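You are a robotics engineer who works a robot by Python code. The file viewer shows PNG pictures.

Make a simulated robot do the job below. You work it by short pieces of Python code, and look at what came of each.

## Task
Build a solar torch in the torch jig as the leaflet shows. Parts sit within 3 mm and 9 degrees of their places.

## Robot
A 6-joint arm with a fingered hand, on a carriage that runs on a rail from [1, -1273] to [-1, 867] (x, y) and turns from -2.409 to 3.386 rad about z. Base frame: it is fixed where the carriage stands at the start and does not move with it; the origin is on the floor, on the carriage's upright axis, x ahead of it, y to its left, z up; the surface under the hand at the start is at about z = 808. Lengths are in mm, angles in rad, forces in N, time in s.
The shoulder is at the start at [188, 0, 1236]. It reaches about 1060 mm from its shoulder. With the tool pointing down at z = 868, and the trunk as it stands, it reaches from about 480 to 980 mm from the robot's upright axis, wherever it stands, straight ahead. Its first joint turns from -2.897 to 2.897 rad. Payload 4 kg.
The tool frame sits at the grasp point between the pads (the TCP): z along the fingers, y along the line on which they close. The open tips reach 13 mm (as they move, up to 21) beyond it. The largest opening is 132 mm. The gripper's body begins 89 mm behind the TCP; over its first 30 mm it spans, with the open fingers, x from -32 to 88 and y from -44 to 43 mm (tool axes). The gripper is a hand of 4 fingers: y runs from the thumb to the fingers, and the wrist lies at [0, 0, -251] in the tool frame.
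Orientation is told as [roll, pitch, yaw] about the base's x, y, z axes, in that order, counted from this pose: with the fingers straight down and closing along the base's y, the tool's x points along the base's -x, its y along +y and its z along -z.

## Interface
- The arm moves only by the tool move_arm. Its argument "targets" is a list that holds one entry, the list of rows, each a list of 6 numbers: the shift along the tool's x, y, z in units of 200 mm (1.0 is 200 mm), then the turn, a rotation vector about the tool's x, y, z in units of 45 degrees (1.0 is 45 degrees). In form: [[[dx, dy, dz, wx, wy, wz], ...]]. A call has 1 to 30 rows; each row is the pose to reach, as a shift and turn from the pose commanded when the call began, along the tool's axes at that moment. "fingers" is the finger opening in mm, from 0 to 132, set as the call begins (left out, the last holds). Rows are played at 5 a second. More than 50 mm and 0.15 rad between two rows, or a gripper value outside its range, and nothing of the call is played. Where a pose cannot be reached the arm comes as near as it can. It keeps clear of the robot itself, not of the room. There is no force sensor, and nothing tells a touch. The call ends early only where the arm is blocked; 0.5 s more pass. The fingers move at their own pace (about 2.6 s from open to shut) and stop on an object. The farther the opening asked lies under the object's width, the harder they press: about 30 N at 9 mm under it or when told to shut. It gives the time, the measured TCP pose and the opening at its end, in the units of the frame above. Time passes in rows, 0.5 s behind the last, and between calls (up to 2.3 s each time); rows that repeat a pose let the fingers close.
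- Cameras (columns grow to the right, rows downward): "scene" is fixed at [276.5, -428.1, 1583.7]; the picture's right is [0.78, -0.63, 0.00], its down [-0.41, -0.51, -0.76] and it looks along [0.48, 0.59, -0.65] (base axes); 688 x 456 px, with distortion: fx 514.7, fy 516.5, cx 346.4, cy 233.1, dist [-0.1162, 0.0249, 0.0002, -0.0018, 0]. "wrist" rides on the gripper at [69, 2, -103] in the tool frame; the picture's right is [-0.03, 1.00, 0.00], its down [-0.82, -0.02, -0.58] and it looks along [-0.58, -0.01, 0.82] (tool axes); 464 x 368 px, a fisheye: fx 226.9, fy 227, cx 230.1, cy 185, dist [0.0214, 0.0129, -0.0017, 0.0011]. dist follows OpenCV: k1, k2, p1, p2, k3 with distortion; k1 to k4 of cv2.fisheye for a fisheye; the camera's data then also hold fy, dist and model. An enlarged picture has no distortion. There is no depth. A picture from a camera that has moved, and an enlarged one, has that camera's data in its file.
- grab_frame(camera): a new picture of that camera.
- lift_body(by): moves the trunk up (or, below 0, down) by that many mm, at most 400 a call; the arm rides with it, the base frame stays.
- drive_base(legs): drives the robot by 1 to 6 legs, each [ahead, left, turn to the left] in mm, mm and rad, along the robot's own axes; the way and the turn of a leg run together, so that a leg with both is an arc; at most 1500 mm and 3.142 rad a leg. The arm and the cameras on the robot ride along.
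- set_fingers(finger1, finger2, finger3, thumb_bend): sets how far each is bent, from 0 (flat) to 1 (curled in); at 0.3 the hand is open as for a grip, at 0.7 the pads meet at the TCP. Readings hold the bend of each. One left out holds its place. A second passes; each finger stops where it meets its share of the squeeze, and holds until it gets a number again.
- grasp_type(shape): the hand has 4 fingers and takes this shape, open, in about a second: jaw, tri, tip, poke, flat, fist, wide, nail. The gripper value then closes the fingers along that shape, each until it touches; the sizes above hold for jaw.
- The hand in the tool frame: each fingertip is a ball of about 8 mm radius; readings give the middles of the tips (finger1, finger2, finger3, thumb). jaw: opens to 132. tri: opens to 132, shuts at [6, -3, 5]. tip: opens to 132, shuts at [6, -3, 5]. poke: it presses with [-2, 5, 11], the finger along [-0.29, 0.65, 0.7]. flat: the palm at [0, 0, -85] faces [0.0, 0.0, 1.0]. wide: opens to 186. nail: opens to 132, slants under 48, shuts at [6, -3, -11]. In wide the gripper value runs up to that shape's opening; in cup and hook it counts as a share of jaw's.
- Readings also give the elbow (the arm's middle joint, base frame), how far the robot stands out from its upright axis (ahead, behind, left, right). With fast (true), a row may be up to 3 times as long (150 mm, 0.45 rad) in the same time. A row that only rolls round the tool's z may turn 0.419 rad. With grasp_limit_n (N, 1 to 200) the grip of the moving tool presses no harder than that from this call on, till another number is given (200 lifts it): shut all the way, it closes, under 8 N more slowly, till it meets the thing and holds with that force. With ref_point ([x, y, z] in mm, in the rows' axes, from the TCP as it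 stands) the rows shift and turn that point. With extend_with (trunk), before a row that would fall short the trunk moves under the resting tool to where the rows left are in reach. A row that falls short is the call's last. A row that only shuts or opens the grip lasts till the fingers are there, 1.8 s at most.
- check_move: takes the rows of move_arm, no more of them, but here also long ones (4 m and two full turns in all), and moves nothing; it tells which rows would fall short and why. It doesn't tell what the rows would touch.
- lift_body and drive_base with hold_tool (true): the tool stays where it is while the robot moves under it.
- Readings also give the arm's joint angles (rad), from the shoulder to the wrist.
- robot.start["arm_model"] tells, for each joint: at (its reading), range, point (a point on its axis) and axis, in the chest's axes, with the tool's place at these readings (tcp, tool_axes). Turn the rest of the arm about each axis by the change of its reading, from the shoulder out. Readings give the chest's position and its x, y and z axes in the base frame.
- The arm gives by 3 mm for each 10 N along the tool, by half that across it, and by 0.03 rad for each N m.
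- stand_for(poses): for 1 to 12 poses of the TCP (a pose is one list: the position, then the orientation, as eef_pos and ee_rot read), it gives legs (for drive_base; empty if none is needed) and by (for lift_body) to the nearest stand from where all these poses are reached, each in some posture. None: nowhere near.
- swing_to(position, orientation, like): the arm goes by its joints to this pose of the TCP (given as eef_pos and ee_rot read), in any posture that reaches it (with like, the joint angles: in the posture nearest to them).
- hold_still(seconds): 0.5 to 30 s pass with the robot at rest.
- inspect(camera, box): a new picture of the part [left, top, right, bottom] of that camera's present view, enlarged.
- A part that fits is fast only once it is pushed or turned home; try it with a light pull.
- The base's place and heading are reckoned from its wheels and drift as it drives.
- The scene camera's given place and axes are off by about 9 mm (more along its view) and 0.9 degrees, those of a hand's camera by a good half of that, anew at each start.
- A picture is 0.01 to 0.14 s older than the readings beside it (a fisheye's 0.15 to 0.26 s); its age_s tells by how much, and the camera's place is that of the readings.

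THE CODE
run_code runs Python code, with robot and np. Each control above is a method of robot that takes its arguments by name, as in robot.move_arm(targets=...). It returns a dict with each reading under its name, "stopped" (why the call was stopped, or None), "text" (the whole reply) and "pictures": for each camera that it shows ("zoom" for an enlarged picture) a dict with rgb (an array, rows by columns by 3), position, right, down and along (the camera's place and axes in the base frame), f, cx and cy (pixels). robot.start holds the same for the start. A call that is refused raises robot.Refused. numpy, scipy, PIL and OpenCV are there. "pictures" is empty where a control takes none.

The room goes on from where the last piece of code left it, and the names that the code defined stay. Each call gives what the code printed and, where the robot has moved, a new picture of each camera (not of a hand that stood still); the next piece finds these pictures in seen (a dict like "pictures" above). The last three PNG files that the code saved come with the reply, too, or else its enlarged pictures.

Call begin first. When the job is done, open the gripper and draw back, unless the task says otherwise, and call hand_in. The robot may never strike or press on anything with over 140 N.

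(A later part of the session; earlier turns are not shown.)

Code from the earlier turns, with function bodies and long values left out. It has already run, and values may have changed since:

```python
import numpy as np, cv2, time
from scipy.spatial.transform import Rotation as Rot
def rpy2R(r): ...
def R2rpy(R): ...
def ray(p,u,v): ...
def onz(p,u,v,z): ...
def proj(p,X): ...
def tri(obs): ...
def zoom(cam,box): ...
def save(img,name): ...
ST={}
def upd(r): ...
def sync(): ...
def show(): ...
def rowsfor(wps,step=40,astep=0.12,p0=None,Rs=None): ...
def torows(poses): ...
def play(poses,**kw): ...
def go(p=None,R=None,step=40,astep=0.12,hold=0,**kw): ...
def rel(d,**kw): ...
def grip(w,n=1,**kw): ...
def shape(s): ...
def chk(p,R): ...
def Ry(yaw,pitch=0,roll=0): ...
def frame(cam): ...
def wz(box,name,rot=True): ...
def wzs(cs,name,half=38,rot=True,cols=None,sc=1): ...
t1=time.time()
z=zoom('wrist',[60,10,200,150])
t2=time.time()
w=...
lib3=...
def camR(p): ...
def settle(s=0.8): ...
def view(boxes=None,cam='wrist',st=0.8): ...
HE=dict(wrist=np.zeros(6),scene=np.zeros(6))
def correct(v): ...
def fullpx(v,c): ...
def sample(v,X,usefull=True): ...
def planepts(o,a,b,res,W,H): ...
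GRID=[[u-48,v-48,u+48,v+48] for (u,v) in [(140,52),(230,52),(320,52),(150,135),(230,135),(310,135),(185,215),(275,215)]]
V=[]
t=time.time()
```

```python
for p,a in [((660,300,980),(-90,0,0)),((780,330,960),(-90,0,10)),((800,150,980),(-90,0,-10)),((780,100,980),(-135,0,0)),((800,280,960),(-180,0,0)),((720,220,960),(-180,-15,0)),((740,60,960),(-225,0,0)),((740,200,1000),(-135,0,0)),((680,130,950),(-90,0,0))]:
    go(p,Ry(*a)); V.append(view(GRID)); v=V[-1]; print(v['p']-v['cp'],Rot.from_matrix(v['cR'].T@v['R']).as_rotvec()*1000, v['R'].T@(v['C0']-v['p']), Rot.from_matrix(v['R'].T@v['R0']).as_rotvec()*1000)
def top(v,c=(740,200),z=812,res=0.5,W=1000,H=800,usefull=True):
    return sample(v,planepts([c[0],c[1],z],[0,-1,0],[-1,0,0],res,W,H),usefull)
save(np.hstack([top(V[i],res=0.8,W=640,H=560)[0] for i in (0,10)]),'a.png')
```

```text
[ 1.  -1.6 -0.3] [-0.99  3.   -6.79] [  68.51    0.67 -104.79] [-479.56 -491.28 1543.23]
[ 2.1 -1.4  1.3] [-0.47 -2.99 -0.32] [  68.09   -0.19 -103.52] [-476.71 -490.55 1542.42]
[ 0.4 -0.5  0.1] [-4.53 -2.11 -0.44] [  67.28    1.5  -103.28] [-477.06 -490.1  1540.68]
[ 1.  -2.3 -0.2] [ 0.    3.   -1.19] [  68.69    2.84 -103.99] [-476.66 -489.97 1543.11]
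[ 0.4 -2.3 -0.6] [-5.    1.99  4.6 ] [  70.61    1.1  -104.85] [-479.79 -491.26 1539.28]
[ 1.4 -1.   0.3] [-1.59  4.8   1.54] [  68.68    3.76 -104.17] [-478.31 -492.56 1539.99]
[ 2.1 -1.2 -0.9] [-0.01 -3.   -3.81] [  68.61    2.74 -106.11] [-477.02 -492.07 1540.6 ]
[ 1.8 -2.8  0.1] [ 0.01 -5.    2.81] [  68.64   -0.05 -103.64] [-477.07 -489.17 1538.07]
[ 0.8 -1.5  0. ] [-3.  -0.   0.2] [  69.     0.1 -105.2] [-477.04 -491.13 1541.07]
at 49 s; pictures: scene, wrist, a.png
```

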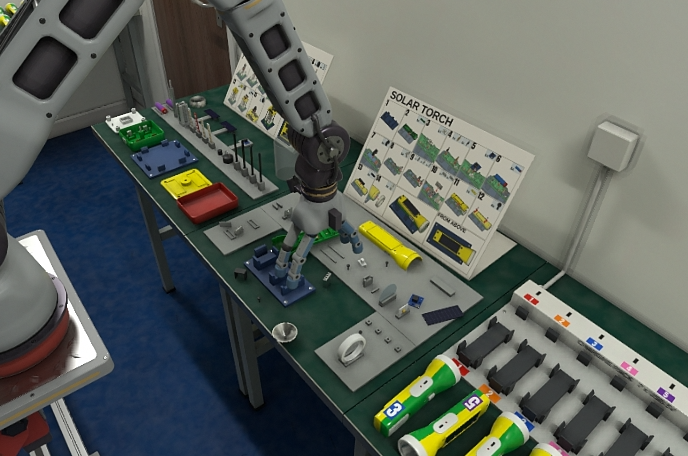

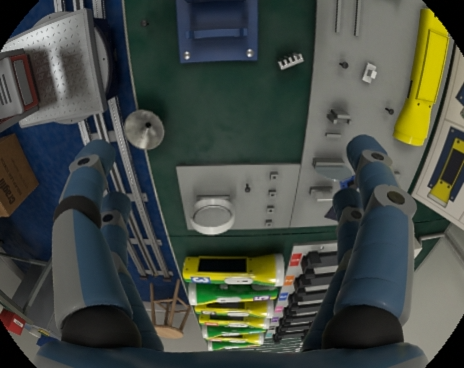

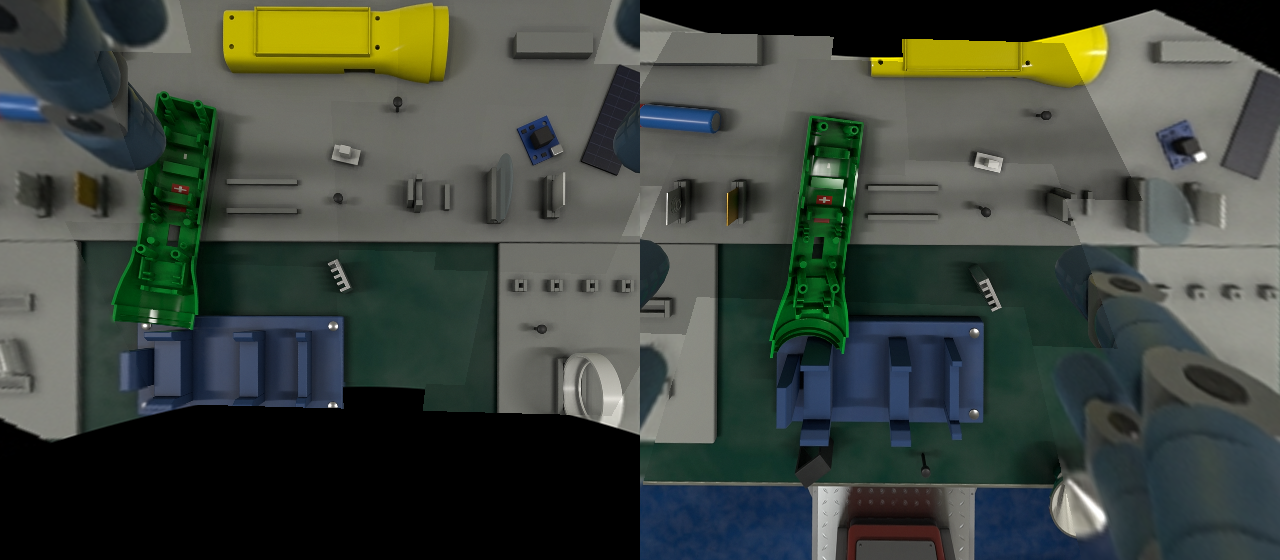

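```python
lib4=r'''
import scipy.sparse as sp, scipy.sparse.linalg as spl
from scipy.optimize import least_squares
def skew(v): return np.array([[0,-v[2],v[1]],[v[2],0,-v[0]],[-v[1],v[0],0]])
def dirc(v,X):
    c=(np.array(X,float)-v['C'])@v['Rc']; return c/np.linalg.norm(c,axis=-1,keepdims=True)
def trid(views,obs):
    A=np.zeros((3,3)); b=np.zeros(3); Ms=[]
    for i,d in obs:
        v=views[i]; w=v['Rc']@d; M=np.eye(3)-np.outer(w,w); A+=M; b+=M@v['C']; Ms.append((M,v['C']))
    X=np.linalg.solve(A+1e-9*np.eye(3),b); return X,np.array([np.linalg.norm(M@(X-o)) for M,o in Ms])
def BA(views,tracks,Xs,iters=10,sig=0.0008,cau=2.0,sp_=1.0,sr=0.0025,fixHE=False):
    nv=len(views); n=len(tracks); Xs=np.array(Xs,float)
    vi=np.array([i for t in tracks for i,d in t]); pi=np.array([k for k,t in enumerate(tracks) for _ in t]); D=np.array([d for t in tracks for i,d in t])
    e1=np.cross(D,[0.1,1,0.05]); e1/=np.linalg.norm(e1,axis=1,keepdims=True); e2=np.cross(D,e1); E=np.stack([e1,e2],1)
    m=len(vi); cams=['wrist','scene']
    for it in range(iters):
        C=np.array([v['C'] for v in views])[vi]; R=np.array([v['Rc'] for v in views])[vi]
        c=np.einsum('nji,nj->ni',R,Xs[pi]-C); L=np.linalg.norm(c,axis=1)
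        sg=np.array([sig*(0.4 if v['cam']=='scene' else 1) for v in views])[vi]
        r=np.einsum('nij,nj->ni',E,c)/L[:,None]/sg[:,None]; rn=np.linalg.norm(r,axis=1); w=1/np.sqrt(1+(rn/cau)**2)
        G=E*(w/L/sg)[:,None,None]; JX=np.einsum('nij,nkj->nik',G,R); Jr=np.cross(G,c[:,None,:])
        J=np.concatenate([-JX,Jr,JX],2)
        cols=np.concatenate([vi[:,None]*6+np.arange(6),nv*6+12+pi[:,None]*3+np.arange(3)],1)
        rows=np.repeat(np.arange(2*m),9); A=sp.coo_matrix((J.ravel(),(rows,np.repeat(cols[:,None,:],2,1).ravel())),shape=(2*m,nv*6+12+3*n))
        P=sp.lil_matrix((nv*6+12,nv*6+12+3*n)); pr=np.zeros(nv*6+12)
        for i,v in enumerate(views):
            k=cams.index(v['cam']); h=HE[v['cam']]; a,b=(sp_,sr) if k==0 else (0.01,1e-5)
            pr[6*i:6*i+3]=(v['C']-v['C0']-v['R0']@h[:3])/a; pr[6*i+3:6*i+6]=Rot.from_matrix((v['R0']@Rot.from_rotvec(h[3:]).as_matrix()).T@v['Rc']).as_rotvec()/b
            P[6*i:6*i+3,6*i:6*i+3]=np.eye(3)/a; P[6*i+3:6*i+6,6*i+3:6*i+6]=np.eye(3)/b
            P[6*i:6*i+3,nv*6+6*k:nv*6+6*k+3]=-v['R0']/a; P[6*i+3:6*i+6,nv*6+6*k+3:nv*6+6*k+6]=-np.eye(3)/b
        for k,cm in enumerate(cams):
            s=np.array([10,10,10,.02,.02,.02]); o=nv*6+6*k; P[o:o+6,o:o+6]=np.diag(1/s); pr[o:o+6]=HE[cm]/s
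        A=sp.vstack([A,P]).tocsr(); b=np.concatenate([(r*w[:,None]).ravel(),pr])
        dx=-spl.spsolve((A.T@A+1e-4*sp.eye(A.shape[1])).tocsc(),A.T@b)
        for i,v in enumerate(views): v['C']=v['C']+dx[6*i:6*i+3]; v['Rc']=v['Rc']@Rot.from_rotvec(dx[6*i+3:6*i+6]).as_matrix()
        for k,cm in enumerate(cams): HE[cm]=HE[cm]+dx[nv*6+6*k:nv*6+6*k+6]
        Xs+=dx[nv*6+12:].reshape(-1,3)
    return Xs,rn*sg,vi,pi
def top(v,c=(740,200),z=812,res=0.5,W=1000,H=800,usefull=True):
    return sample(v,planepts([c[0],c[1],z],[0,-1,0],[-1,0,0],res,W,H),usefull)
'''
exec(lib4); open('lib.py','a').write(lib4)
FM=np.ones((368,464),np.uint8)
cv2.fillPoly(FM,[np.array([(60,180),(85,133),(120,138),(122,185),(137,200),(135,270),(165,340),(300,340),(330,270),(330,185),(345,180),(342,135),(378,130),(420,190),(425,368),(40,368)])],0)
cv2.fillPoly(FM,[np.array([(122,130),(122,185),(137,200),(135,270),(165,340),(300,340),(330,270),(330,185),(342,180),(340,130)])],1)
sift=cv2.SIFT_create()
res=0.3; W,H=1800,1300
F=[]
for v in V:
    P=planepts([740,200,812],[0,-1,0],[-1,0,0],res,W,H); im,m=sample(v,P,False)
    u,w=fullpx(v,(P-v['C'])@v['Rc']); m&=cv2.remap(FM,u.astype(np.float32),w.astype(np.float32),cv2.INTER_NEAREST)>0
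    g=cv2.cvtColor(im,cv2.COLOR_RGB2GRAY); g=(255*(g/255.)**0.6).astype(np.uint8); m=cv2.erode(m.astype(np.uint8),np.ones((21,21)))
    kp=sift.detect(g,m); d={}
    for k in kp: k.angle=0; d[(round(k.pt[0]),round(k.pt[1]))]=k
    kp,de=sift.compute(g,list(d.values()))
    pts=np.array([k.pt for k in kp]); X=np.array([740,200,812.])+res*((pts[:,:1]-(W-1)/2)*np.array([0,-1,0])+(pts[:,1:]-(H-1)/2)*np.array([-1,0,0]))
    F.append((X,dirc(v,X),de)); 
print([len(f[0]) for f in F])
tr=[]
for i in range(len(V)):
    for j in range(i):
        D=np.linalg.norm(F[i][2][:,None]-F[j][2][None],axis=2); G=np.linalg.norm(F[i][0][:,None]-F[j][0][None],axis=2)
        D[G>30]=1e3
        for a in range(len(D)):
            o=np.argsort(D[a])[:2]; b=o[0]
            if D[a,b]<220 and D[a,b]<0.7*D[a,o[1]] and D[:,b].argmin()==a:
                t=[(i,F[i][1][a]),(j,F[j][1][b])]; X,e=trid(V,t)
                if e.max()<6 and 790<X[2]<860: tr.append(t)
print(len(tr))
Xs=[trid(V,t)[0] for t in tr]
for sg in (0.01,0.003,0.001): Xs,e,vi,pi=BA(V,tr,Xs,6,sig=sg); print(np.median(e),(e<0.002).mean(),HE['wrist']*[1,1,1,1e3,1e3,1e3])
print(np.bincount(vi[e<0.002]))
```

```text
[504, 458, 512, 500, 392, 593, 670, 563, 595, 394, 625, 548, 610, 612, 434]
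2393
0.0003749457114444037 0.9045131633932303 [-0.36 -1.98  0.85  1.27  1.06 -5.71]
0.00025067464182023345 0.9155871291266193 [-0.34 -1.51  1.23  1.69  0.9  -5.22]
0.00019263814896830231 0.9452569995821145 [-0.63 -0.35  1.07  3.01  1.87 -4.42]
[433 303 422 247 176 384 359 192 378 273 254 241 174 363 325]
at 49 s; pictures: none, as the robot has not moved
```

```python
ok=np.ones(len(tr),bool); ok[pi[e>0.002]]=False
tr=[t for t,o in zip(tr,ok) if o]; Xs=Xs[ok]
for k in range(3):
    Xs,e,vi,pi=BA(V,tr,Xs,15,sig=0.0005); print(np.median(e),HE['wrist']*[1,1,1,1e3,1e3,1e3])
a=np.array([v['R'].T@(v['C']-v['p']) for v in V]); b=np.array([v['cR'].T@(v['C']-v['cp']) for v in V])
print('cam in tool (read)',a.mean(0),a.std(0),'(cmd)',b.mean(0),b.std(0))
Ra=Rot.from_matrix([v['R'].T@v['Rc'] for v in V]); Rb=Rot.from_matrix([v['cR'].T@v['Rc'] for v in V])
print((Ra.mean().inv()*Ra).as_rotvec().std(0)*1e3,(Rb.mean().inv()*Rb).as_rotvec().std(0)*1e3,(Ra.mean().inv()*Rb.mean()).as_rotvec()*1e3)
TC=a.mean(0); TR=Ra.mean().as_matrix()
for v in V:
    Rt=v['Rc']@TR.T; pt=v['C']-Rt@TC; h=HE['wrist']
    print(pt-v['cp'],pt-v['p'],Rot.from_matrix(Rt@v['cR'].T).as_rotvec()*1e3,v['C']-v['C0']-v['R0']@h[:3])
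print(np.histogram(Xs[:,2],bins=np.arange(800,830,1.))[0])
```

```text
0.00015756055493884965 [-0.71 -0.57  1.26  3.71  2.04 -3.72]
0.00015723451597863936 [-0.71 -0.58  1.27  3.71  2.03 -3.71]
0.00015726276307404002 [-0.71 -0.58  1.27  3.71  2.03 -3.71]
cam in tool (read) [  68.87    0.59 -103.11] [1.37 1.17 0.62] (cmd) [  68.51    0.84 -103.05] [1.66 1.87 0.67]
[1.56 1.51 1.75] [2.51 2.46 1.96] [ 0.13  0.33 -0.15]
[-1.08 -2.17  0.03] [-0.98 -0.47  0.33] [-0.65  2.98 -0.16] [-0.37  1.31 -0.49]
[-0.36 -2.12  0.74] [-1.06 -0.02 -1.06] [-2.82  0.64 -2.33] [-0.4  -0.16 -1.07]
[-0.75 -2.17 -0.29] [-3.65 -0.07  0.61] [ 2.11 -1.6  -1.82] [-0.25 -1.45 -0.88]
[-0.41 -1.01 -0.43] [-0.61 -0.91 -0.33] [ 0.96 -5.38  0.27] [-0.7   0.2   0.18]
[-0.61 -2.55  0.36] [ 0.19 -1.25  0.86] [-0.16  1.27  3.1 ] [ 1.12 -1.04  1.61]
[-0.02 -2.57 -0.27] [-0.82 -2.07  0.23] [1.38 1.69 1.79] [-0.92 -0.73  0.37]
[ 1.58 -3.36 -0.94] [ 0.58 -1.76 -0.64] [ 2.24 -4.02  4.6 ] [ 1.05 -1.09 -1.01]
[ 1.33 -3.74  1.57] [-0.77 -2.34  0.27] [-0.7  -0.48 -1.74] [ 0.65 -1.53  1.64]
[-0.76 -1.26  0.46] [-1.16 -0.76  0.36] [-1.9  -3.57  2.62] [-1.17  1.09  1.56]
[ 0.73 -1.31 -0.48] [-0.27  0.99 -0.28] [ 3.14 -2.99  0.53] [-1.11  2.23  0.3 ]
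[ 1.13 -3.51 -0.89] [ 0.73 -1.21 -0.29] [-5.    0.01 -2.03] [-0.57 -1.23 -0.8 ]
[ 0.76 -2.27  0.05] [-0.64 -1.27 -0.25] [-1.03 -1.86 -1.57] [ 0.09  1.06 -0.34]
[ 0.21 -0.78 -0.28] [-1.89  0.42  0.62] [ 0.92 -0.24  3.11] [-0.82  1.18 -0.84]
[ 1.3  -2.37 -0.8 ] [-0.5   0.43 -0.9 ] [-2.67  4.32 -0.63] [ 0.77 -0.18 -0.07]
[ 1.88 -1.15  0.49] [1.08 0.35 0.49] [ 1.2   0.05 -0.54] [ 2.63  0.33 -0.15]
[  1   0   1   1   0   7   4   3  14  15  21  78 104 103  77  55  63  62  60 107  70  84  36  22  26  27  22  23  38]
at 49 s; pictures: none, as the robot has not moved
```

```python
lib5=r'''
sift=cv2.SIFT_create()
def feats(v,res=0.3,c=None,W=1700,H=1500):
    if c is None:
        a=v['Rc']@np.array([0,-0.35,1.]); q=v['C']+a*(812-v['C'][2])/min(a[2],-0.5); c=(np.clip(q[0],700,780),np.clip(q[1],130,280))
    o=np.array([c[0],c[1],812.]); P=planepts(o,[0,-1,0],[-1,0,0],res,W,H)
    vv=dict(v); vv['tiles']=[]
    for t in v['tiles']:
        s=0.45*res/((v['C'][2]-812)*1.1/t['f']); t=dict(t)
        if s>0.6: t['rgb']=cv2.GaussianBlur(t['rgb'],(0,0),s)
        vv['tiles'].append(t)
    im,m=sample(vv,P,False)
    if v['cam']=='wrist' and v['r']['opening']>120:
        u,w=fullpx(v,(P-v['C'])@v['Rc']); m&=cv2.remap(FM,u.astype(np.float32),w.astype(np.float32),cv2.INTER_NEAREST)>0
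    g=cv2.cvtColor(im,cv2.COLOR_RGB2GRAY); g=(255*(g/255.)**0.6).astype(np.uint8); m=cv2.erode(m.astype(np.uint8),np.ones((15,15)))
    d={}
    for k in sift.detect(g,m):
        if k.size<40: k.angle=0; d[(round(k.pt[0]),round(k.pt[1]))]=k
    kp,de=sift.compute(g,list(d.values()))
    pts=np.array([k.pt for k in kp])-0.25; X=o+res*((pts[:,:1]-(W-1)/2)*np.array([0,-1,0])+(pts[:,1:]-(H-1)/2)*np.array([-1,0,0]))
    v['fd']=dirc(v,X); v['de']=de; v['lm']=-np.ones(len(X),int)
def ddist(a,b): return np.sqrt(np.maximum((a*a).sum(1)[:,None]+(b*b).sum(1)[None]-2*a@b.T,0))
def pairmatch(a,b,tol=0.6):
    A=a['fd']@a['Rc'].T; B=b['fd']@b['Rc'].T; t=b['C']-a['C']
    N=np.cross(A[:,None],B[None]); nn=np.linalg.norm(N,axis=2)+1e-9; gap=np.abs(N@t)/nn
    s=(np.cross(t,B)[None]*N).sum(2)/nn**2; Z=a['C'][2]+s*A[:,2:3]
    D=ddist(a['de'],b['de']); D[(gap>tol*3)|(Z<795)|(Z>870)|(nn<0.08)]=1e3; out=[]
    for i in range(len(D)):
        o=np.argpartition(D[i],1)[:2]; j=o[0]
        if D[i,j]<220 and D[i,j]<0.75*D[i,o[1]] and D[:,j].argmin()==i and gap[i,j]<tol: out.append((D[i,j],i,j))
    return out
MAP=dict(kf=[],X=np.zeros((0,3)),tr=[],pm={})
def rebuild(iters=8):
    K=MAP['kf']; par={}; mem={}
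    def find(x):
        while par.setdefault(x,x)!=x: x=par[x]
        return x
    al=[]
    for i in range(len(K)):
        for j in range(i):
            if (i,j) not in MAP['pm']: MAP['pm'][i,j]=pairmatch(K[i],K[j])
            al+=[(d,(i,a),(j,b)) for d,a,b in MAP['pm'][i,j]]
    for d,x,y in sorted(al):
        rx,ry=find(x),find(y)
        if rx==ry: continue
        m=mem.get(rx,[rx])+mem.get(ry,[ry])
        if len({i for i,_ in m})<len(m): continue
        if len(m)>2 and trid(K,[(i,K[i]['fd'][a]) for i,a in m])[1].max()>0.6: continue
        par[rx]=ry; mem[ry]=m; mem.pop(rx,None)
    T=[m for m in mem.values() if len(m)>=3]
    tr=[[(i,K[i]['fd'][a]) for i,a in m] for m in T]
    Xs,e,vi,pi=BA(K,tr,[trid(K,t)[0] for t in tr],iters,sig=0.0005)
    for v in K: v['lm'][:]=-1
    for k,m in enumerate(T):
        for i,a in m: K[i]['lm'][a]=k
    MAP['X']=Xs; MAP['tr']=T; MAP['on']=np.ones(len(Xs),bool)
    MAP['de']=np.array([K[i]['de'][a] for m in T for i,a in m]); MAP['id']=pi
    print('map',len(T),'med err',np.median(e).round(5),np.bincount(vi))
def localize(v,gate=0.02,sp_=1.5,sr=0.003,quiet=False,**kw):
    if 'fd' not in v: feats(v,**kw)
    D=ddist(v['de'],MAP['de']); X=MAP['X'][MAP['id']]; C0=v['C'].copy(); R0_=v['Rc'].copy(); k=0.4 if v['cam']=='scene' else 1
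    for g,sg in ((gate,0.004),(0.004*k,0.001*k)):
        cs=v['fd']@dirc(v,X).T; DD=np.where((cs>np.cos(g))&MAP['on'][MAP['id']][None],D,1e3); j=DD.argmin(1); ok=DD.min(1)<(220 if g==gate else 260)
        d=v['fd'][ok]; Y=X[j[ok]]
        def f(x):
            c=(Y-C0-x[:3])@(R0_@Rot.from_rotvec(x[3:]).as_matrix()); c/=np.linalg.norm(c,axis=1,keepdims=True); return c-d
        if g==gate: x=np.zeros(6)
        for s in (sg,sg/2):
            for it in range(4):
                w=1/np.sqrt(1+(np.linalg.norm(f(x),axis=1)/s/1.5)**2)
                o=least_squares(lambda x:np.concatenate([(f(x)*w[:,None]).ravel()/s,x[:3]/sp_,x[3:]/sr]),x,x_scale=[1,1,1,.005,.005,.005],method='lm'); x=o.x
        v['C']=C0+x[:3]; v['Rc']=R0_@Rot.from_rotvec(x[3:]).as_matrix()
    e=np.linalg.norm(f(x),axis=1); v['ninl']=int((e<0.0015*k).sum())
    if v['cam']=='wrist':
        v['tR']=v['Rc']@TR.T; v['tp']=v['C']-v['tR']@TC
        if not quiet: print('loc n',v['ninl'],'/',len(e),'med %.5f'%np.median(e),'tool',v['tp'],np.degrees(R2rpy(v['tR'])),'tool-cmd',v['tp']-v['cp'])
    elif not quiet: print('loc n',v['ninl'],'/',len(e),'med %.5f'%np.median(e),x*[1,1,1,1e3,1e3,1e3])
    return v
'''
exec(lib5); open('lib.py','a').write(lib5)
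t=time.time()
for v in V: feats(v)
print(time.time()-t); MAP['kf']=list(V); rebuild(); print(time.time()-t,HE)
go([700,330,1100],Ry(-90))
SG=[[u-70,v-46,u+70,v+46] for u,v in [(255,225),(370,205),(270,300),(390,285),(350,355)]]
S0=view(SG,'scene'); feats(S0,c=(740,200)); print(len(S0['fd']))
localize(S0,gate=0.03,sp_=10,sr=0.02)
save(top(S0,res=0.8,W=700,H=560)[0],'a.png')
```

```text
28.674710988998413
map 275 med err 0.00028 [153 101 122  77  52  77  61  54 114  80  60  60  57 105 103]
31.19696855545044 {'wrist': array([-0.62, -2.05,  1.97,  0.  ,  0.  , -0.  ]), 'scene': array([0., 0., 0., 0., 0., 0.])}
4601
loc n 81 / 94 med 0.00022 [-14.52  -0.46  10.17  16.23  22.21 -13.79]
at 52 s; pictures: scene, wrist, a.png
```

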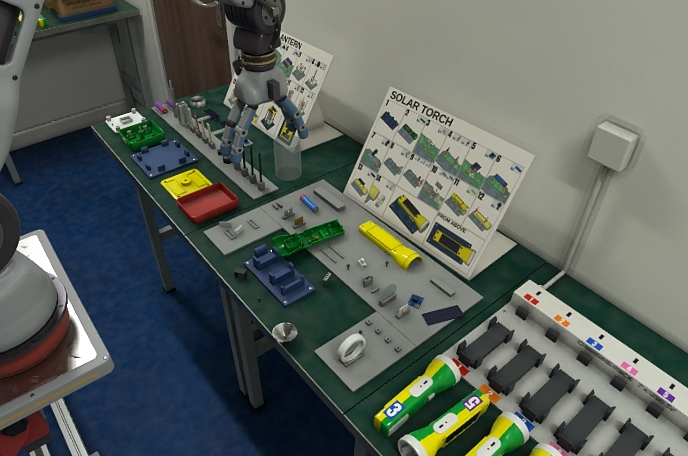

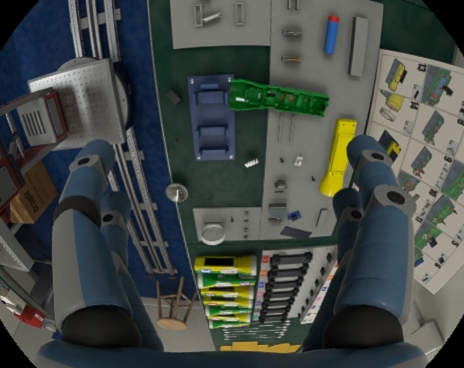

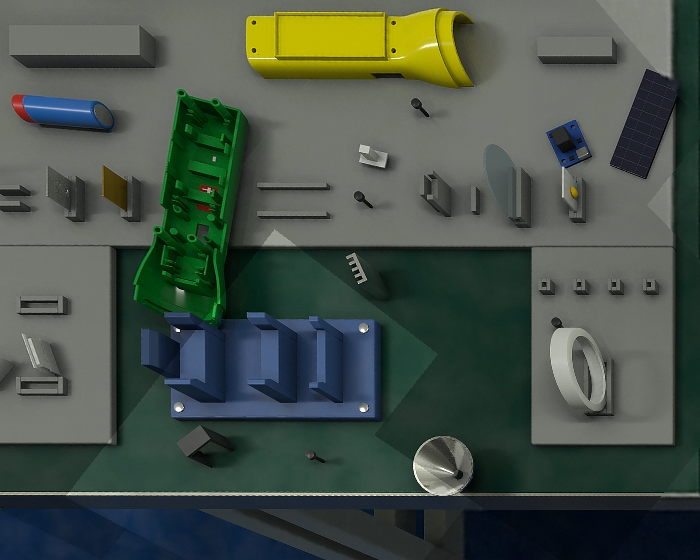

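```python
lib6=r'''
def sview(P=None,half=57,st=0):
    v=view([], 'scene',st=st); v['C']=SC[0].copy(); v['Rc']=SC[1].copy()
    for X in (np.atleast_2d(P) if P is not None else []):
        u,w=fullpx(v,(np.array(X,float)-v['C'])@v['Rc']); v['tiles'].append(zoom('scene',[u-half,w-half*0.65,u+half,w+half*0.65]))
    return v
def addtile(v,X,half=32):
    u,w=fullpx(v,(np.array(X,float)-v['C'])@v['Rc']); k=0.65 if v['cam']=='scene' else 1; H,W=v['full']['rgb'].shape[:2]
    u=np.clip(u,half,W-half); w=np.clip(w,half*k,H-half*k)
    v['tiles'].append(zoom(v['cam'],[u-half,w-half*k,u+half,w+half*k])); return v['tiles'][-1]
class Look:
    """virtual pinhole picture of view v, centred on X, res mm/px at X"""
    def __init__(s,v,X,res=0.12,W=600,H=500,up=(0,0,1),gam=0.75):
        s.v=v; s.X=np.array(X,float); d=s.X-v['C']; s.L=np.linalg.norm(d); s.n=d/s.L
        r=np.cross(s.n,up); s.a=r/np.linalg.norm(r); s.b=np.cross(s.n,s.a); s.res=res; s.W=W; s.H=H; s.gam=gam; s.draw()
    def draw(s):
        s.im=sample(s.v,planepts(s.X,s.a,s.b,s.res,s.W,s.H))[0]; s.im=np.ascontiguousarray((255*(s.im/255.)**s.gam).astype(np.uint8)); return s
    def pt(s,u,w): return s.X+s.res*((u-(s.W-1)/2)*s.a+(w-(s.H-1)/2)*s.b)
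    def ray(s,u,w): d=s.pt(u,w)-s.v['C']; return s.v['C'],d/np.linalg.norm(d)
    def on(s,u,w,val,ax=2):
        o,d=s.ray(u,w); return o+d*(val-o[ax])/d[ax]
    def px(s,P):
        P=np.atleast_2d(np.array(P,float)); d=P-s.v['C']; n=np.cross(s.a,s.b); q=s.v['C']+d*(((s.X-s.v['C'])@n)/(d@n))[:,None]-s.X
        return np.stack([q@s.a/s.res+(s.W-1)/2,q@s.b/s.res+(s.H-1)/2],1)
    def line(s,P,col=(255,0,0),closed=False):
        cv2.polylines(s.im,[np.round(s.px(P)*16).astype(np.int32)],closed,col,1,cv2.LINE_AA,4); return s
    def dots(s,P,col=(255,0,0),r=2):
        for q in s.px(P): cv2.circle(s.im,tuple(int(x) for x in np.round(q*16)),int(r*16),col,1,cv2.LINE_AA,4)
        return s
    def ball(s,P,rad,col=(255,0,0)):
        for X in np.atleast_2d(P): s.dots([X],col,rad/s.res*s.L/np.linalg.norm(X-s.v['C']))
        return s
    def ticks(s):
        im=s.im.copy()
        for u in range(0,s.W,50):
            cv2.line(im,(u,0),(u,6),(255,255,0)); cv2.line(im,(u,s.H-6),(u,s.H),(255,255,0))
            if u%100==0: cv2.putText(im,str(u),(u+2,16),0,0.38,(255,255,0))
        for w in range(0,s.H,50):
            cv2.line(im,(0,w),(6,w),(255,255,0))
            if w%100==0 and w: cv2.putText(im,str(w),(8,w+4),0,0.38,(255,255,0))
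        return im
class Ortho(Look):
    """picture on a plane through X with axes a (right), b (down)"""
    def __init__(s,v,X,res=0.12,W=600,H=500,a=(0,-1,0),b=(-1,0,0),gam=0.75):
        s.v=v; s.X=np.array(X,float); s.L=np.linalg.norm(s.X-v['C']); s.a=np.array(a,float); s.b=np.array(b,float); s.res=res; s.W=W; s.H=H; s.gam=gam; s.draw()
    def grid(s,step=10):
        im=s.im.copy(); ia=np.abs(s.a).argmax(); ib=np.abs(s.b).argmax()
        for ax,k in ((ia,0),(ib,1)):
            c=s.X[ax]
            for t in np.arange(np.floor(c/step)-60,np.floor(c/step)+60)*step:
                P=s.X.copy(); P[ax]=t; q=int(round(s.px(P)[0][k]))
                if k==0 and 0<=q<s.W: cv2.line(im,(q,0),(q,7),(255,255,0)); cv2.line(im,(q,s.H-7),(q,s.H),(255,255,0)); cv2.putText(im,'%d'%t,(q-10,18),0,0.36,(255,255,0))
                if k==1 and 0<=q<s.H: cv2.line(im,(0,q),(7,q),(255,255,0)); cv2.line(im,(s.W-7,q),(s.W,q),(255,255,0)); cv2.putText(im,'%d'%t,(9,q+4),0,0.36,(255,255,0))
        return im
    def ticks(s): return s.grid()
def out(ls,name='a.png',cols=None):
    ims=[l if isinstance(l,np.ndarray) else l.ticks() for l in ls]; cols=cols or len(ims); rows=[]
    for i in range(0,len(ims),cols):
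        h=max(m.shape[0] for m in ims[i:i+cols]); rows.append(np.hstack([np.pad(m,((0,h-m.shape[0]),(0,0),(0,0))) for m in ims[i:i+cols]]))
    w=max(r.shape[1] for r in rows); save(np.vstack([np.pad(r,((0,0),(0,w-r.shape[1]),(0,0))) for r in rows]),name)
def t3(*obs):
    A=np.zeros((3,3)); b=np.zeros(3); Ms=[]
    for l,u,w in obs:
        o,d=l.ray(u,w); M=np.eye(3)-np.outer(d,d); A+=M; b+=M@o; Ms.append((M,o))
    X=np.linalg.solve(A,b); return X,np.array([np.linalg.norm(M@(X-o)) for M,o in Ms])
def tipsw(v): return v['tp']+np.array(v['r']['fingertips'])@v['tR'].T
'''
exec(lib6); open('lib.py','a').write(lib6)
MAP['kf'].append(S0); HE['scene']=np.concatenate([S0['R0'].T@(S0['C']-S0['C0']),Rot.from_matrix(S0['R0'].T@S0['Rc']).as_rotvec()])
rebuild(12); print(HE['scene']*[1,1,1,1e3,1e3,1e3],HE['wrist']*[1,1,1,1e3,1e3,1e3]); SC=[S0['C'],S0['Rc']]
def calT():
    global TC,TR
    K=[v for v in MAP['kf'] if v['cam']=='wrist']
    a=np.array([v['R'].T@(v['C']-v['p']) for v in K]); Ra=Rot.from_matrix([v['R'].T@v['Rc'] for v in K]); print(a.mean(0),a.std(0)); return a.mean(0),Ra.mean().as_matrix()
TC,TR=calT()
go([720,170,930],Ry(-126))
ls=[];HV={}
for sh,w in (('tip',12),('nail',12),('tri',12)):
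    shape(sh); grip(w,10); v=view(GRID); localize(v); addtile(v,v['tp'],45); s=sview(v['tp']+[0,0,15]); HV[sh]=(v,s)
    print(sh,v['r']['fingertips'],v['r']['opening'],v['r']['bend'])
    ls+=[Look(s,v['tp']+[0,0,20],0.25,450,450).ball(tipsw(v),8),Look(v,v['tp'],0.2,450,450).ball(tipsw(v),8)]
out(ls[0::2]+ls[1::2],cols=3)
```

```text
map 306 med err 0.00027 [162 110 135  81  57  79  64  57 117  80  62  63  60 109 108 102]
[-10.08  -2.24 -13.19  15.6   21.39 -13.56] [-0.62 -1.99  2.21  3.54  1.63 -3.48]
[  69.47    0.69 -101.52] [1.14 1.06 0.59]
loc n 47 / 61 med 0.00074 tool [722.2  168.54 929.72] [  -0.05   -0.02 -125.79] tool-cmd [ 2.2  -1.46 -0.28]
tip [[18.0, 13.6, 5.4], [-18.1, 14.4, 5.4], [-18.2, -13.6, 5.1], [18.2, -13.9, 5.2]] 11.6 [0.66, 0.67, 0.66, 0.67]
loc n 56 / 69 med 0.00070 tool [722.17 168.46 929.72] [  -0.07    0.01 -125.79] tool-cmd [ 2.17 -1.54 -0.28]
nail [[19.0, 13.5, -10.9], [-18.4, 14.0, -11.1], [-18.1, -13.6, -11.3], [17.7, -14.0, -10.5]] 10.9 [0.72, 0.72, 0.72, 0.57]
loc n 47 / 59 med 0.00096 tool [722.18 168.5  929.73] [  -0.06    0.   -125.79] tool-cmd [ 2.18 -1.5  -0.27]
tri [[18.0, 14.3, 5.3], [-17.6, 14.4, 4.6], [-17.6, -13.7, 4.9], [17.6, -13.8, 5.0]] 12.4 [0.67, 0.67, 0.67, 0.66]
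at 72 s; pictures: scene, wrist, a.png
```

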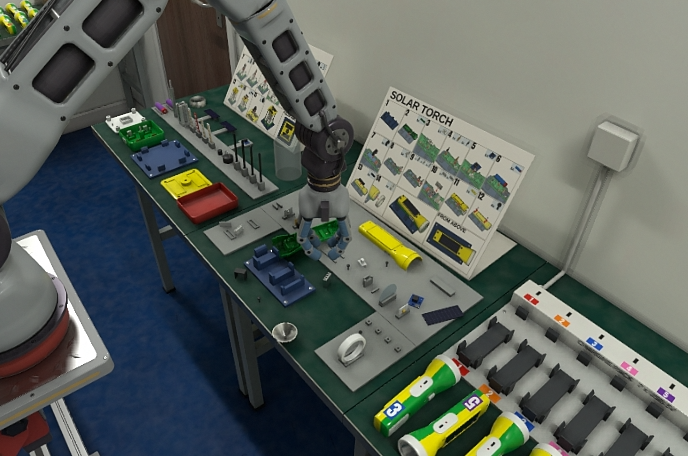

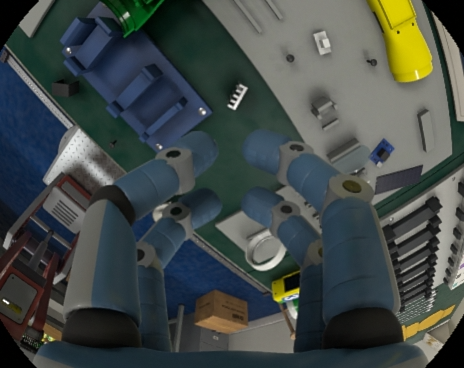

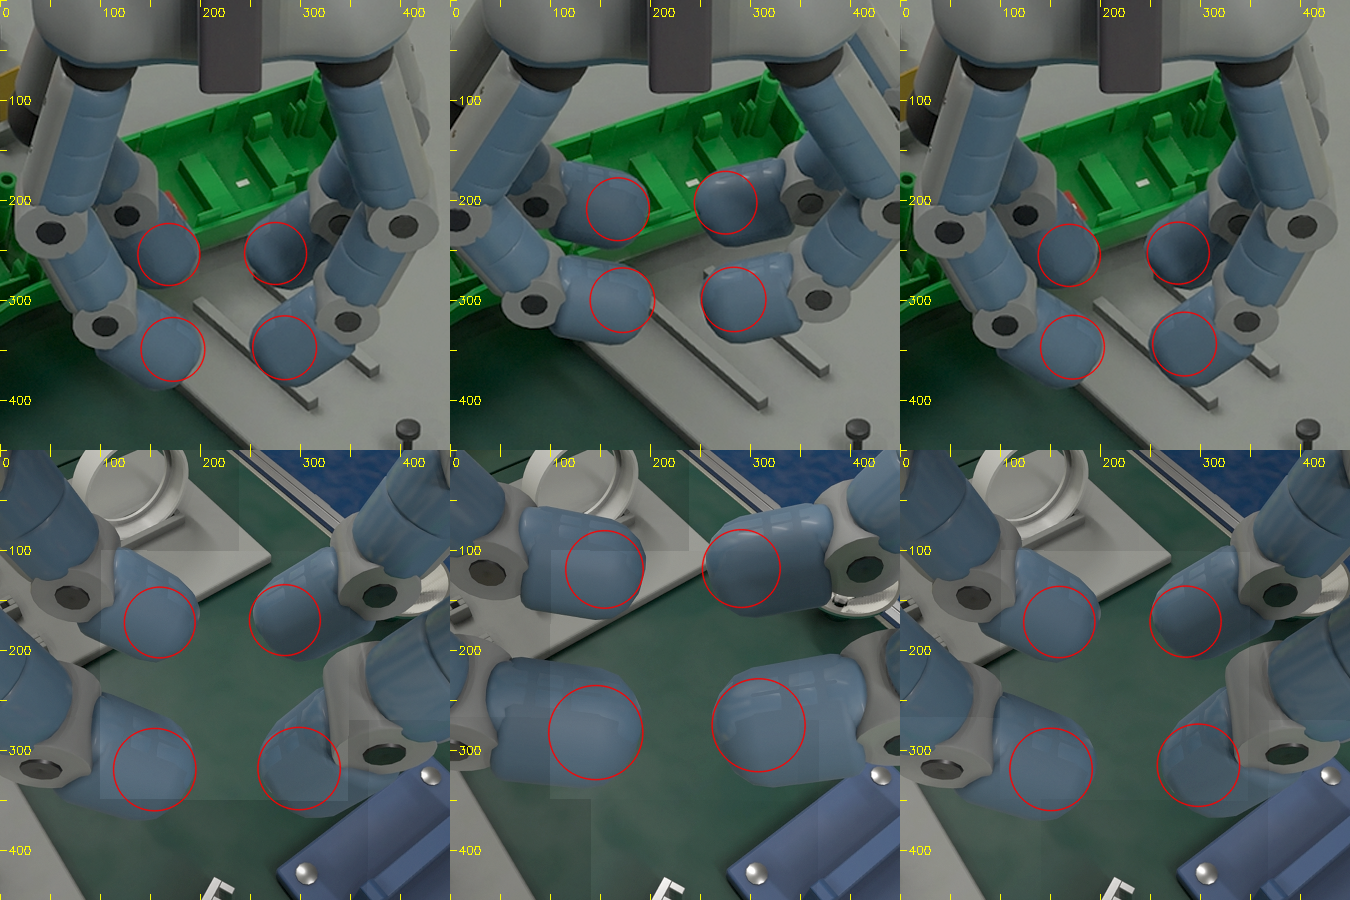

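```python
shape('jaw')
def sf(f1=None,f2=None,f3=None,th=None):
    kw={k:float(x) for k,x in zip(('finger1','finger2','finger3','thumb_bend'),(f1,f2,f3,th)) if x is not None}
    return upd(robot.set_fingers(**kw))
for b in (0.0,0.1,0.2,0.3,0.4,0.5,0.6,0.65,0.7):
    r=sf(b,b,b,b); r=settle(1.0); print(b,r['bend'],r['fingertips'],r['opening'])
sf(0.3,0.3,0.3,0.3); settle(1.5)
for b in (0.8,0.9,1.0):
    r=sf(None,b,None,None); r=settle(2.0); print(b,r['bend'],r['fingertips'],r['opening'])
sf(0.3,0.3,0.3,0.3); settle(1.5)
for sh in ('tip','nail'):
    shape(sh)
    for w in (80,50,40,30,20,5,0):
        r=grip(w,8); print(sh,w,r['bend'],r['fingertips'],r['opening'])
r=sf(None,0.3,0.3,None); r=settle(1.5); print(r['bend'],r['fingertips'],r['opening'],r['shape'])
```

```text
0.0 [0.0, 0.0, 0.0, 0.0] [[17.3, 104.1, -13.0], [-18.3, 104.5, -13.2], [-17.8, -103.3, -13.2], [17.4, -98.7, -9.8]] 187.0
0.1 [0.09, 0.1, 0.1, 0.09] [[18.0, 95.4, -5.9], [-17.8, 94.5, -6.5], [-18.3, -93.9, -6.6], [18.1, -93.9, -5.7]] 174.0
0.2 [0.2, 0.2, 0.2, 0.14] [[18.2, 85.1, -0.5], [-17.2, 84.5, -0.4], [-17.7, -84.1, -0.1], [18.0, -85.1, -0.1]] 154.6
0.3 [0.3, 0.3, 0.3, 0.3] [[18.6, 74.1, 5.0], [-18.1, 73.6, 4.5], [-18.7, -74.4, 5.2], [17.9, -73.5, 4.5]] 133.1
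0.4 [0.4, 0.4, 0.4, 0.4] [[17.3, 58.0, 4.7], [-17.5, 58.0, 4.8], [-18.0, -58.1, 5.5], [18.2, -56.9, 5.2]] 99.9
0.5 [0.5, 0.5, 0.5, 0.5] [[18.4, 41.2, 6.4], [-18.4, 41.0, 6.0], [-18.1, -42.9, 5.9], [18.9, -40.7, 4.8]] 67.4
0.6 [0.6, 0.6, 0.6, 0.6] [[17.9, 23.3, 6.1], [-18.0, 23.4, 5.1], [-17.7, -24.5, 5.5], [17.5, -24.8, 4.8]] 34.5
0.65 [0.65, 0.65, 0.65, 0.65] [[17.8, 16.3, 5.5], [-19.1, 17.1, 4.8], [-18.0, -18.1, 5.7], [17.5, -16.8, 4.7]] 17.7
0.7 [0.7, 0.7, 0.7, 0.7] [[18.3, 8.3, 4.3], [-18.0, 8.7, 5.0], [-17.4, -8.0, 4.9], [17.5, -8.4, 4.4]] 1.2
0.8 [0.3, 0.8, 0.3, 0.31] [[17.9, 73.8, 5.2], [-17.8, -8.3, -8.2], [-17.3, -73.6, 4.9], [17.9, -76.3, 5.7]] 135.4
0.9 [0.3, 0.9, 0.3, 0.31] [[17.9, 73.8, 5.2], [-17.9, -17.8, -24.8], [-17.3, -73.6, 4.9], [17.9, -76.3, 5.7]] 135.4
1.0 [0.3, 1.0, 0.3, 0.31] [[17.9, 73.8, 5.2], [-17.4, -22.1, -44.2], [-17.3, -73.6, 4.9], [17.9, -76.3, 5.7]] 135.4
tip 80 [0.46, 0.46, 0.46, 0.47] [[18.0, 48.3, 4.9], [-17.5, 48.0, 4.7], [-18.2, -47.9, 5.3], [18.1, -48.4, 5.3]] 78.9
tip 50 [0.55, 0.55, 0.55, 0.55] [[18.4, 33.1, 5.0], [-18.6, 33.1, 5.2], [-18.5, -33.2, 5.6], [17.9, -33.0, 5.2]] 50.1
tip 40 [0.58, 0.58, 0.58, 0.58] [[18.9, 27.7, 5.4], [-17.5, 28.3, 4.9], [-17.3, -27.8, 4.6], [17.4, -28.3, 4.9]] 40.1
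tip 30 [0.61, 0.61, 0.61, 0.61] [[17.4, 23.2, 4.7], [-17.8, 21.8, 5.2], [-17.7, -22.5, 5.3], [18.0, -23.5, 5.4]] 30.1
tip 20 [0.64, 0.64, 0.64, 0.63] [[18.0, 17.5, 4.9], [-17.6, 17.9, 5.6], [-18.3, -18.6, 5.1], [17.9, -18.5, 5.4]] 20.5
tip 5 [0.69, 0.69, 0.69, 0.69] [[18.4, 10.2, 4.7], [-18.5, 9.4, 4.7], [-17.7, -9.9, 5.6], [18.6, -11.1, 4.3]] 4.3
tip 0 [0.71, 0.72, 0.72, 0.7] [[16.9, 5.4, 5.5], [-18.1, 5.8, 3.8], [-18.5, -4.9, 4.2], [17.9, -3.3, 5.1]] 0.0
nail 80 [0.46, 0.46, 0.46, 0.47] [[18.0, 48.0, 6.2], [-17.7, 48.2, 6.3], [-17.8, -48.3, 4.4], [18.4, -48.3, 5.0]] 79.3
nail 50 [0.58, 0.58, 0.58, 0.43] [[18.2, 32.8, -9.0], [-17.7, 32.9, -8.9], [-18.0, -32.6, -9.1], [18.6, -32.1, -9.0]] 49.8
nail 40 [0.62, 0.62, 0.62, 0.46] [[18.4, 27.7, -11.2], [-17.4, 27.8, -10.9], [-17.6, -27.5, -11.0], [18.9, -28.2, -11.3]] 41.0
nail 30 [0.66, 0.66, 0.66, 0.5] [[18.4, 22.7, -10.3], [-18.6, 23.1, -10.9], [-18.0, -22.7, -11.2], [18.0, -22.9, -9.6]] 28.0
nail 20 [0.7, 0.7, 0.7, 0.54] [[17.9, 18.6, -11.2], [-18.3, 17.7, -11.2], [-18.3, -18.4, -11.2], [17.7, -18.1, -11.1]] 18.6
nail 5 [0.73, 0.73, 0.73, 0.59] [[18.3, 10.3, -10.8], [-18.4, 10.0, -11.6], [-17.1, -9.7, -10.8], [17.9, -10.0, -10.1]] 4.4
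nail 0 [0.76, 0.76, 0.77, 0.86] [[18.7, 5.7, -12.4], [-18.2, 4.5, -11.9], [-17.3, -4.5, -12.5], [18.2, -4.1, -12.1]] 0.0
[0.76, 0.32, 0.31, 0.94] [[17.6, 6.1, -10.5], [-17.7, 71.1, 6.1], [-18.3, -73.7, 6.2], [17.9, -2.5, -11.5]] 0.0 fingers
at 144 s; pictures: scene, wrist
```

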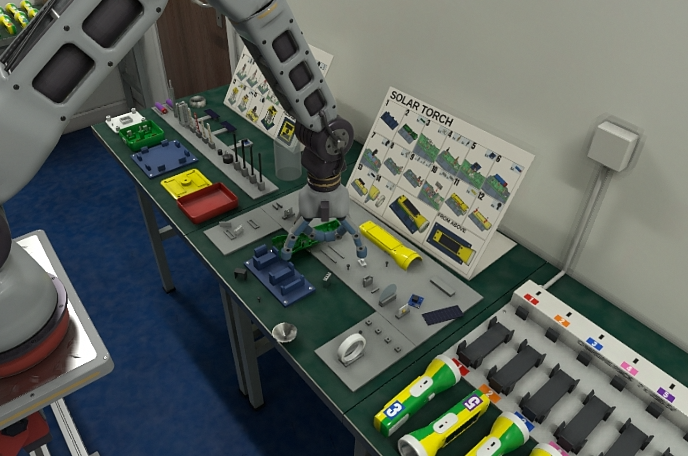

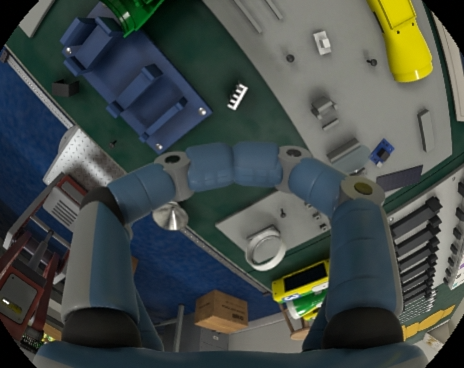

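```python
shape('jaw'); grip(132,8)
K1=[]
for p,a in [((665,180,905),(-90,0,0)),((665,250,905),(-90,0,0)),((740,250,905),(-90,0,0)),((810,230,905),(-90,0,0)),((760,310,905),(0,0,0)),((690,240,905),(0,0,0)),((620,330,905),(-180,0,0)),((700,320,905),(-180,0,0)),((600,220,905),(-180,0,0)),((660,290,905),(-255,0,0)),((660,380,905),(-255,0,0))]:
    go(p,Ry(*a)); v=view(GRID); localize(v); K1.append(v)
MAP['kf']+=K1; rebuild(12); print(HE['scene']*[1,1,1,1e3,1e3,1e3],HE['wrist']*[1,1,1,1e3,1e3,1e3]); calT()
out([Ortho(K1[0],[660,250,840],0.25,800,440),Ortho(K1[2],[750,315,825],0.25,800,440,a=(1,0,0),b=(0,-1,0))],cols=1)
```

```text
loc n 45 / 51 med 0.00041 tool [666.6  178.89 905.32] [  0.18   0.06 -89.9 ] tool-cmd [ 1.6  -1.11  0.32]
loc n 40 / 45 med 0.00039 tool [666.59 249.02 905.08] [  0.24   0.02 -89.91] tool-cmd [ 1.59 -0.98  0.08]
loc n 40 / 44 med 0.00048 tool [741.41 248.65 904.77] [  0.18   0.19 -89.92] tool-cmd [ 1.41 -1.35 -0.23]
loc n 39 / 49 med 0.00074 tool [809.51 228.76 905.45] [  0.26   0.06 -89.9 ] tool-cmd [-0.49 -1.24  0.45]
loc n 31 / 36 med 0.00050 tool [760.61 307.48 905.38] [-0.01 -0.16  0.13] tool-cmd [ 0.61 -2.52  0.38]
loc n 44 / 53 med 0.00047 tool [691.18 237.46 904.72] [-0.02 -0.09  0.18] tool-cmd [ 1.18 -2.54 -0.28]
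loc n 4 / 4 med 0.00059 tool [622.27 326.3  905.18] [   0.05    0.36 -179.77] tool-cmd [ 2.27 -3.7   0.18]
loc n 29 / 37 med 0.00041 tool [701.26 316.66 905.42] [   0.09    0.19 -179.8 ] tool-cmd [ 1.26 -3.34  0.42]
loc n 7 / 10 med 0.00095 tool [601.48 218.27 905.32] [   0.09    0.27 -179.79] tool-cmd [ 1.48 -1.73  0.32]
loc n 17 / 20 med 0.00061 tool [661.77 285.95 905.57] [ -0.2   -0.56 105.33] tool-cmd [ 1.77 -4.05  0.57]
loc n 14 / 15 med 0.00039 tool [661.05 334.62 903.67] [ -0.57  -2.09 105.67] tool-cmd [  1.05 -45.38  -1.33]
map 478 med err 0.0003 [177 145 144  82  83 146 115  77 121  85  72  70  62 122 122 121  68  72  68  62  76  77  28  49  15  51  67]
[ -8.63  -2.38 -14.59  15.21  19.73 -14.62] [-0.87 -2.11  2.03  3.93  2.76 -4.77]
[  69.76    0.69 -101.54] [1.08 1.21 0.54]
at 176 s; pictures: scene, wrist, a.png
```

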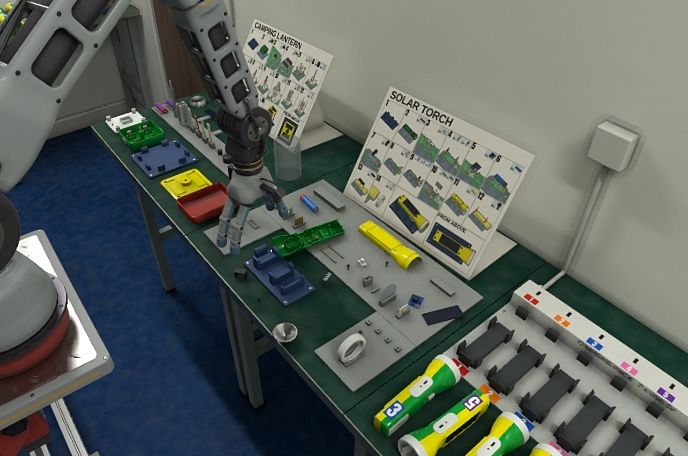

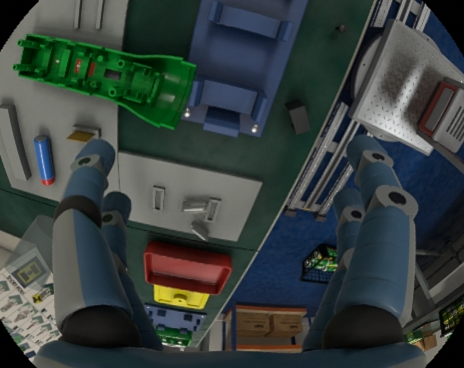

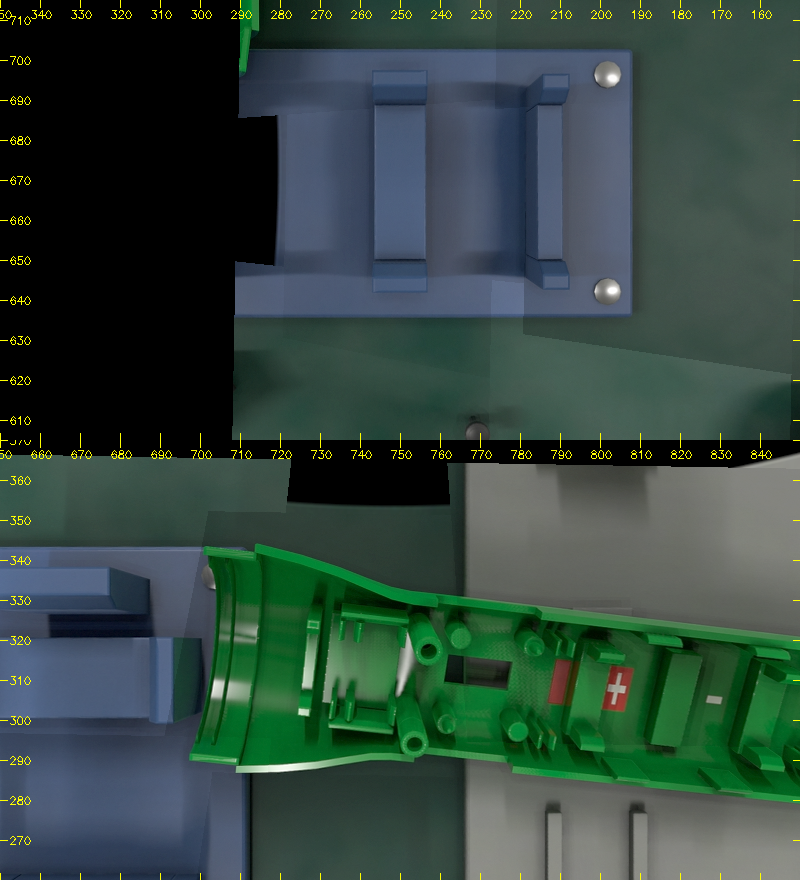

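```python
print(ST['r']['text'])
lib7=r'''
def play(poses,**kw):
    i=0
    while i<len(poses):
        ch=[]
        for q in poses[i:i+30]:
            if ch and np.linalg.norm(Rot.from_matrix(ST['cR'].T@q[1]).as_rotvec())>2.6: break
            ch.append(q)
        r=upd(robot.move_arm(targets=[torows(ch)],**kw)); i+=len(ch); kw.pop('fingers',None)
        ST['cp'],ST['cR']=ch[-1][0].copy(),ch[-1][1].copy()
        extra=[l for l in r['text'].split('\n') if l.split(':')[0] not in ('time_s','eef_pos','ee_rot','opening','shape','bend','fingertips','joint angles','elbow','trunk travel left (down, up)','robot x, y, heading','stands out','chest position','chest axes')]
        if extra: print('NOTE',extra)
        if r.get('stopped') or np.linalg.norm(ST['p']-ST['cp'])>9 or np.linalg.norm(Rot.from_matrix(ST['cR'].T@ST['R']).as_rotvec())>0.06:
            show(); settle(0.6); sync(); raise RuntimeError('move fell short or stopped')
    return r
'''
exec(lib7); open('lib.py','a').write(lib7)
sync(); rel([0,0,30]); show()
go([700,300,940],Ry(-180)); show()
```

```text
time_s: 175.9
eef_pos: [661.6, 336.6, 903.5]
ee_rot: [-0.009, -0.038, 1.844]
opening: 131.4
shape: jaw
bend: [0.3, 0.3, 0.3, 0.3]
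fingertips: [[18.5, 72.9, 4.3], [-18.3, 74.2, 4.9], [-17.9, -73.9, 4.5], [18.5, -74.2, 5.1]]
joint angles: [-0.262, 0.81, 0.0, 2.016, 0.129, 0.309, 3.007]
elbow: [508.2, 284.4, 1498.2]
trunk travel left (down, up): [-551.0, 78.0]
robot x, y, heading: [-2.6, 199.3, -0.004]
stands out: [748.0, 300.0, 897.0, 1704.0]
chest position: [188.0, 199.8, 1236.5]
chest axes: [[1.0, -0.0014, 0.0], [0.0014, 1.0, 0.0], [0.0, 0.0, 1.0]]
NOTE ["joints allow a turn about the tool's z of: [0.0, -5.934]"]
t 176.6 pos [659.4, 337.7, 933.2] rot [-0.009, -0.038, 1.844] open 131.4 cmd [661.6 336.6 933.5] [-0.009, -0.038, 1.844] j [-0.262, 0.744, 0.0, 2.03, 0.112, 0.36, 3.026]
NOTE ["joints allow a turn about the tool's z of: [1.222, -4.712]"]
t 179.2 pos [700.3, 301.2, 941.6] rot [-0.001, 0.003, -3.14] open 131.4 cmd [700. 300. 940.] [0.0, 0.0, 3.142] j [-0.194, 0.766, 0.0, 1.93, 0.003, 0.442, 1.756]
at 179 s; pictures: scene, wrist
```

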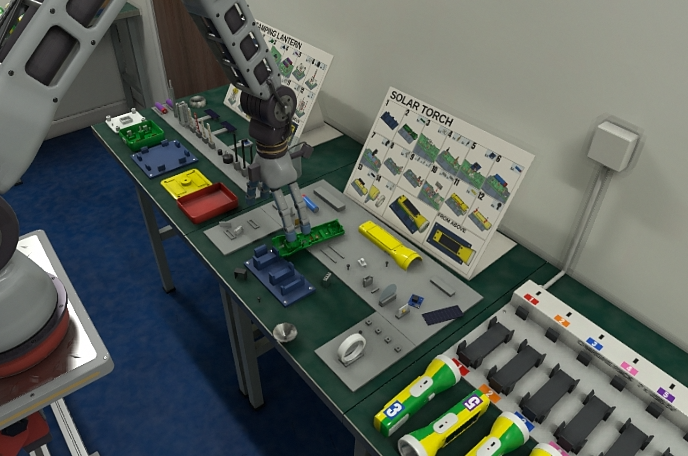

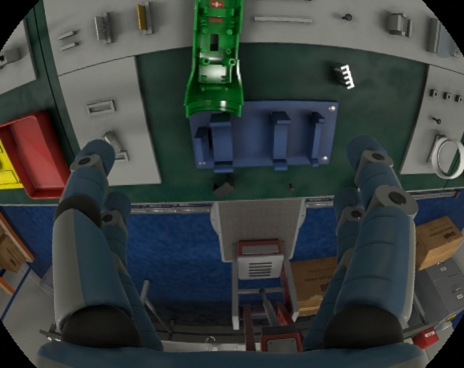

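```python
go([700,300,1000]); r=upd(robot.lift_body(by=-200,hold_tool=True)); settle(); sync(); show(); print(r['chest position'],r['elbow'])
A=Ortho(K1[2],[780,310,825],0.13,1400,480,a=(1,0,0),b=(0,-1,0),gam=0.6); B=Ortho(K1[3],[780,310,825],0.13,1400,480,a=(1,0,0),b=(0,-1,0),gam=0.6)
out([A,B],cols=1)
```

```text
NOTE ["joints allow a turn about the tool's z of: [1.222, -4.712]"]
t 184.4 pos [699.8, 300.0, 1002.0] rot [-0.001, 0.002, -3.142] open 131.4 cmd [ 699.8  300.  1002. ] [-0.001, 0.002, 3.141] j [-0.246, 0.122, 0.0, 2.115, 0.002, 0.902, 1.815]
[300.8, 199.6, 1037.8] [387.2, 221.2, 1455.4]
at 184 s; pictures: scene, wrist, a.png
```

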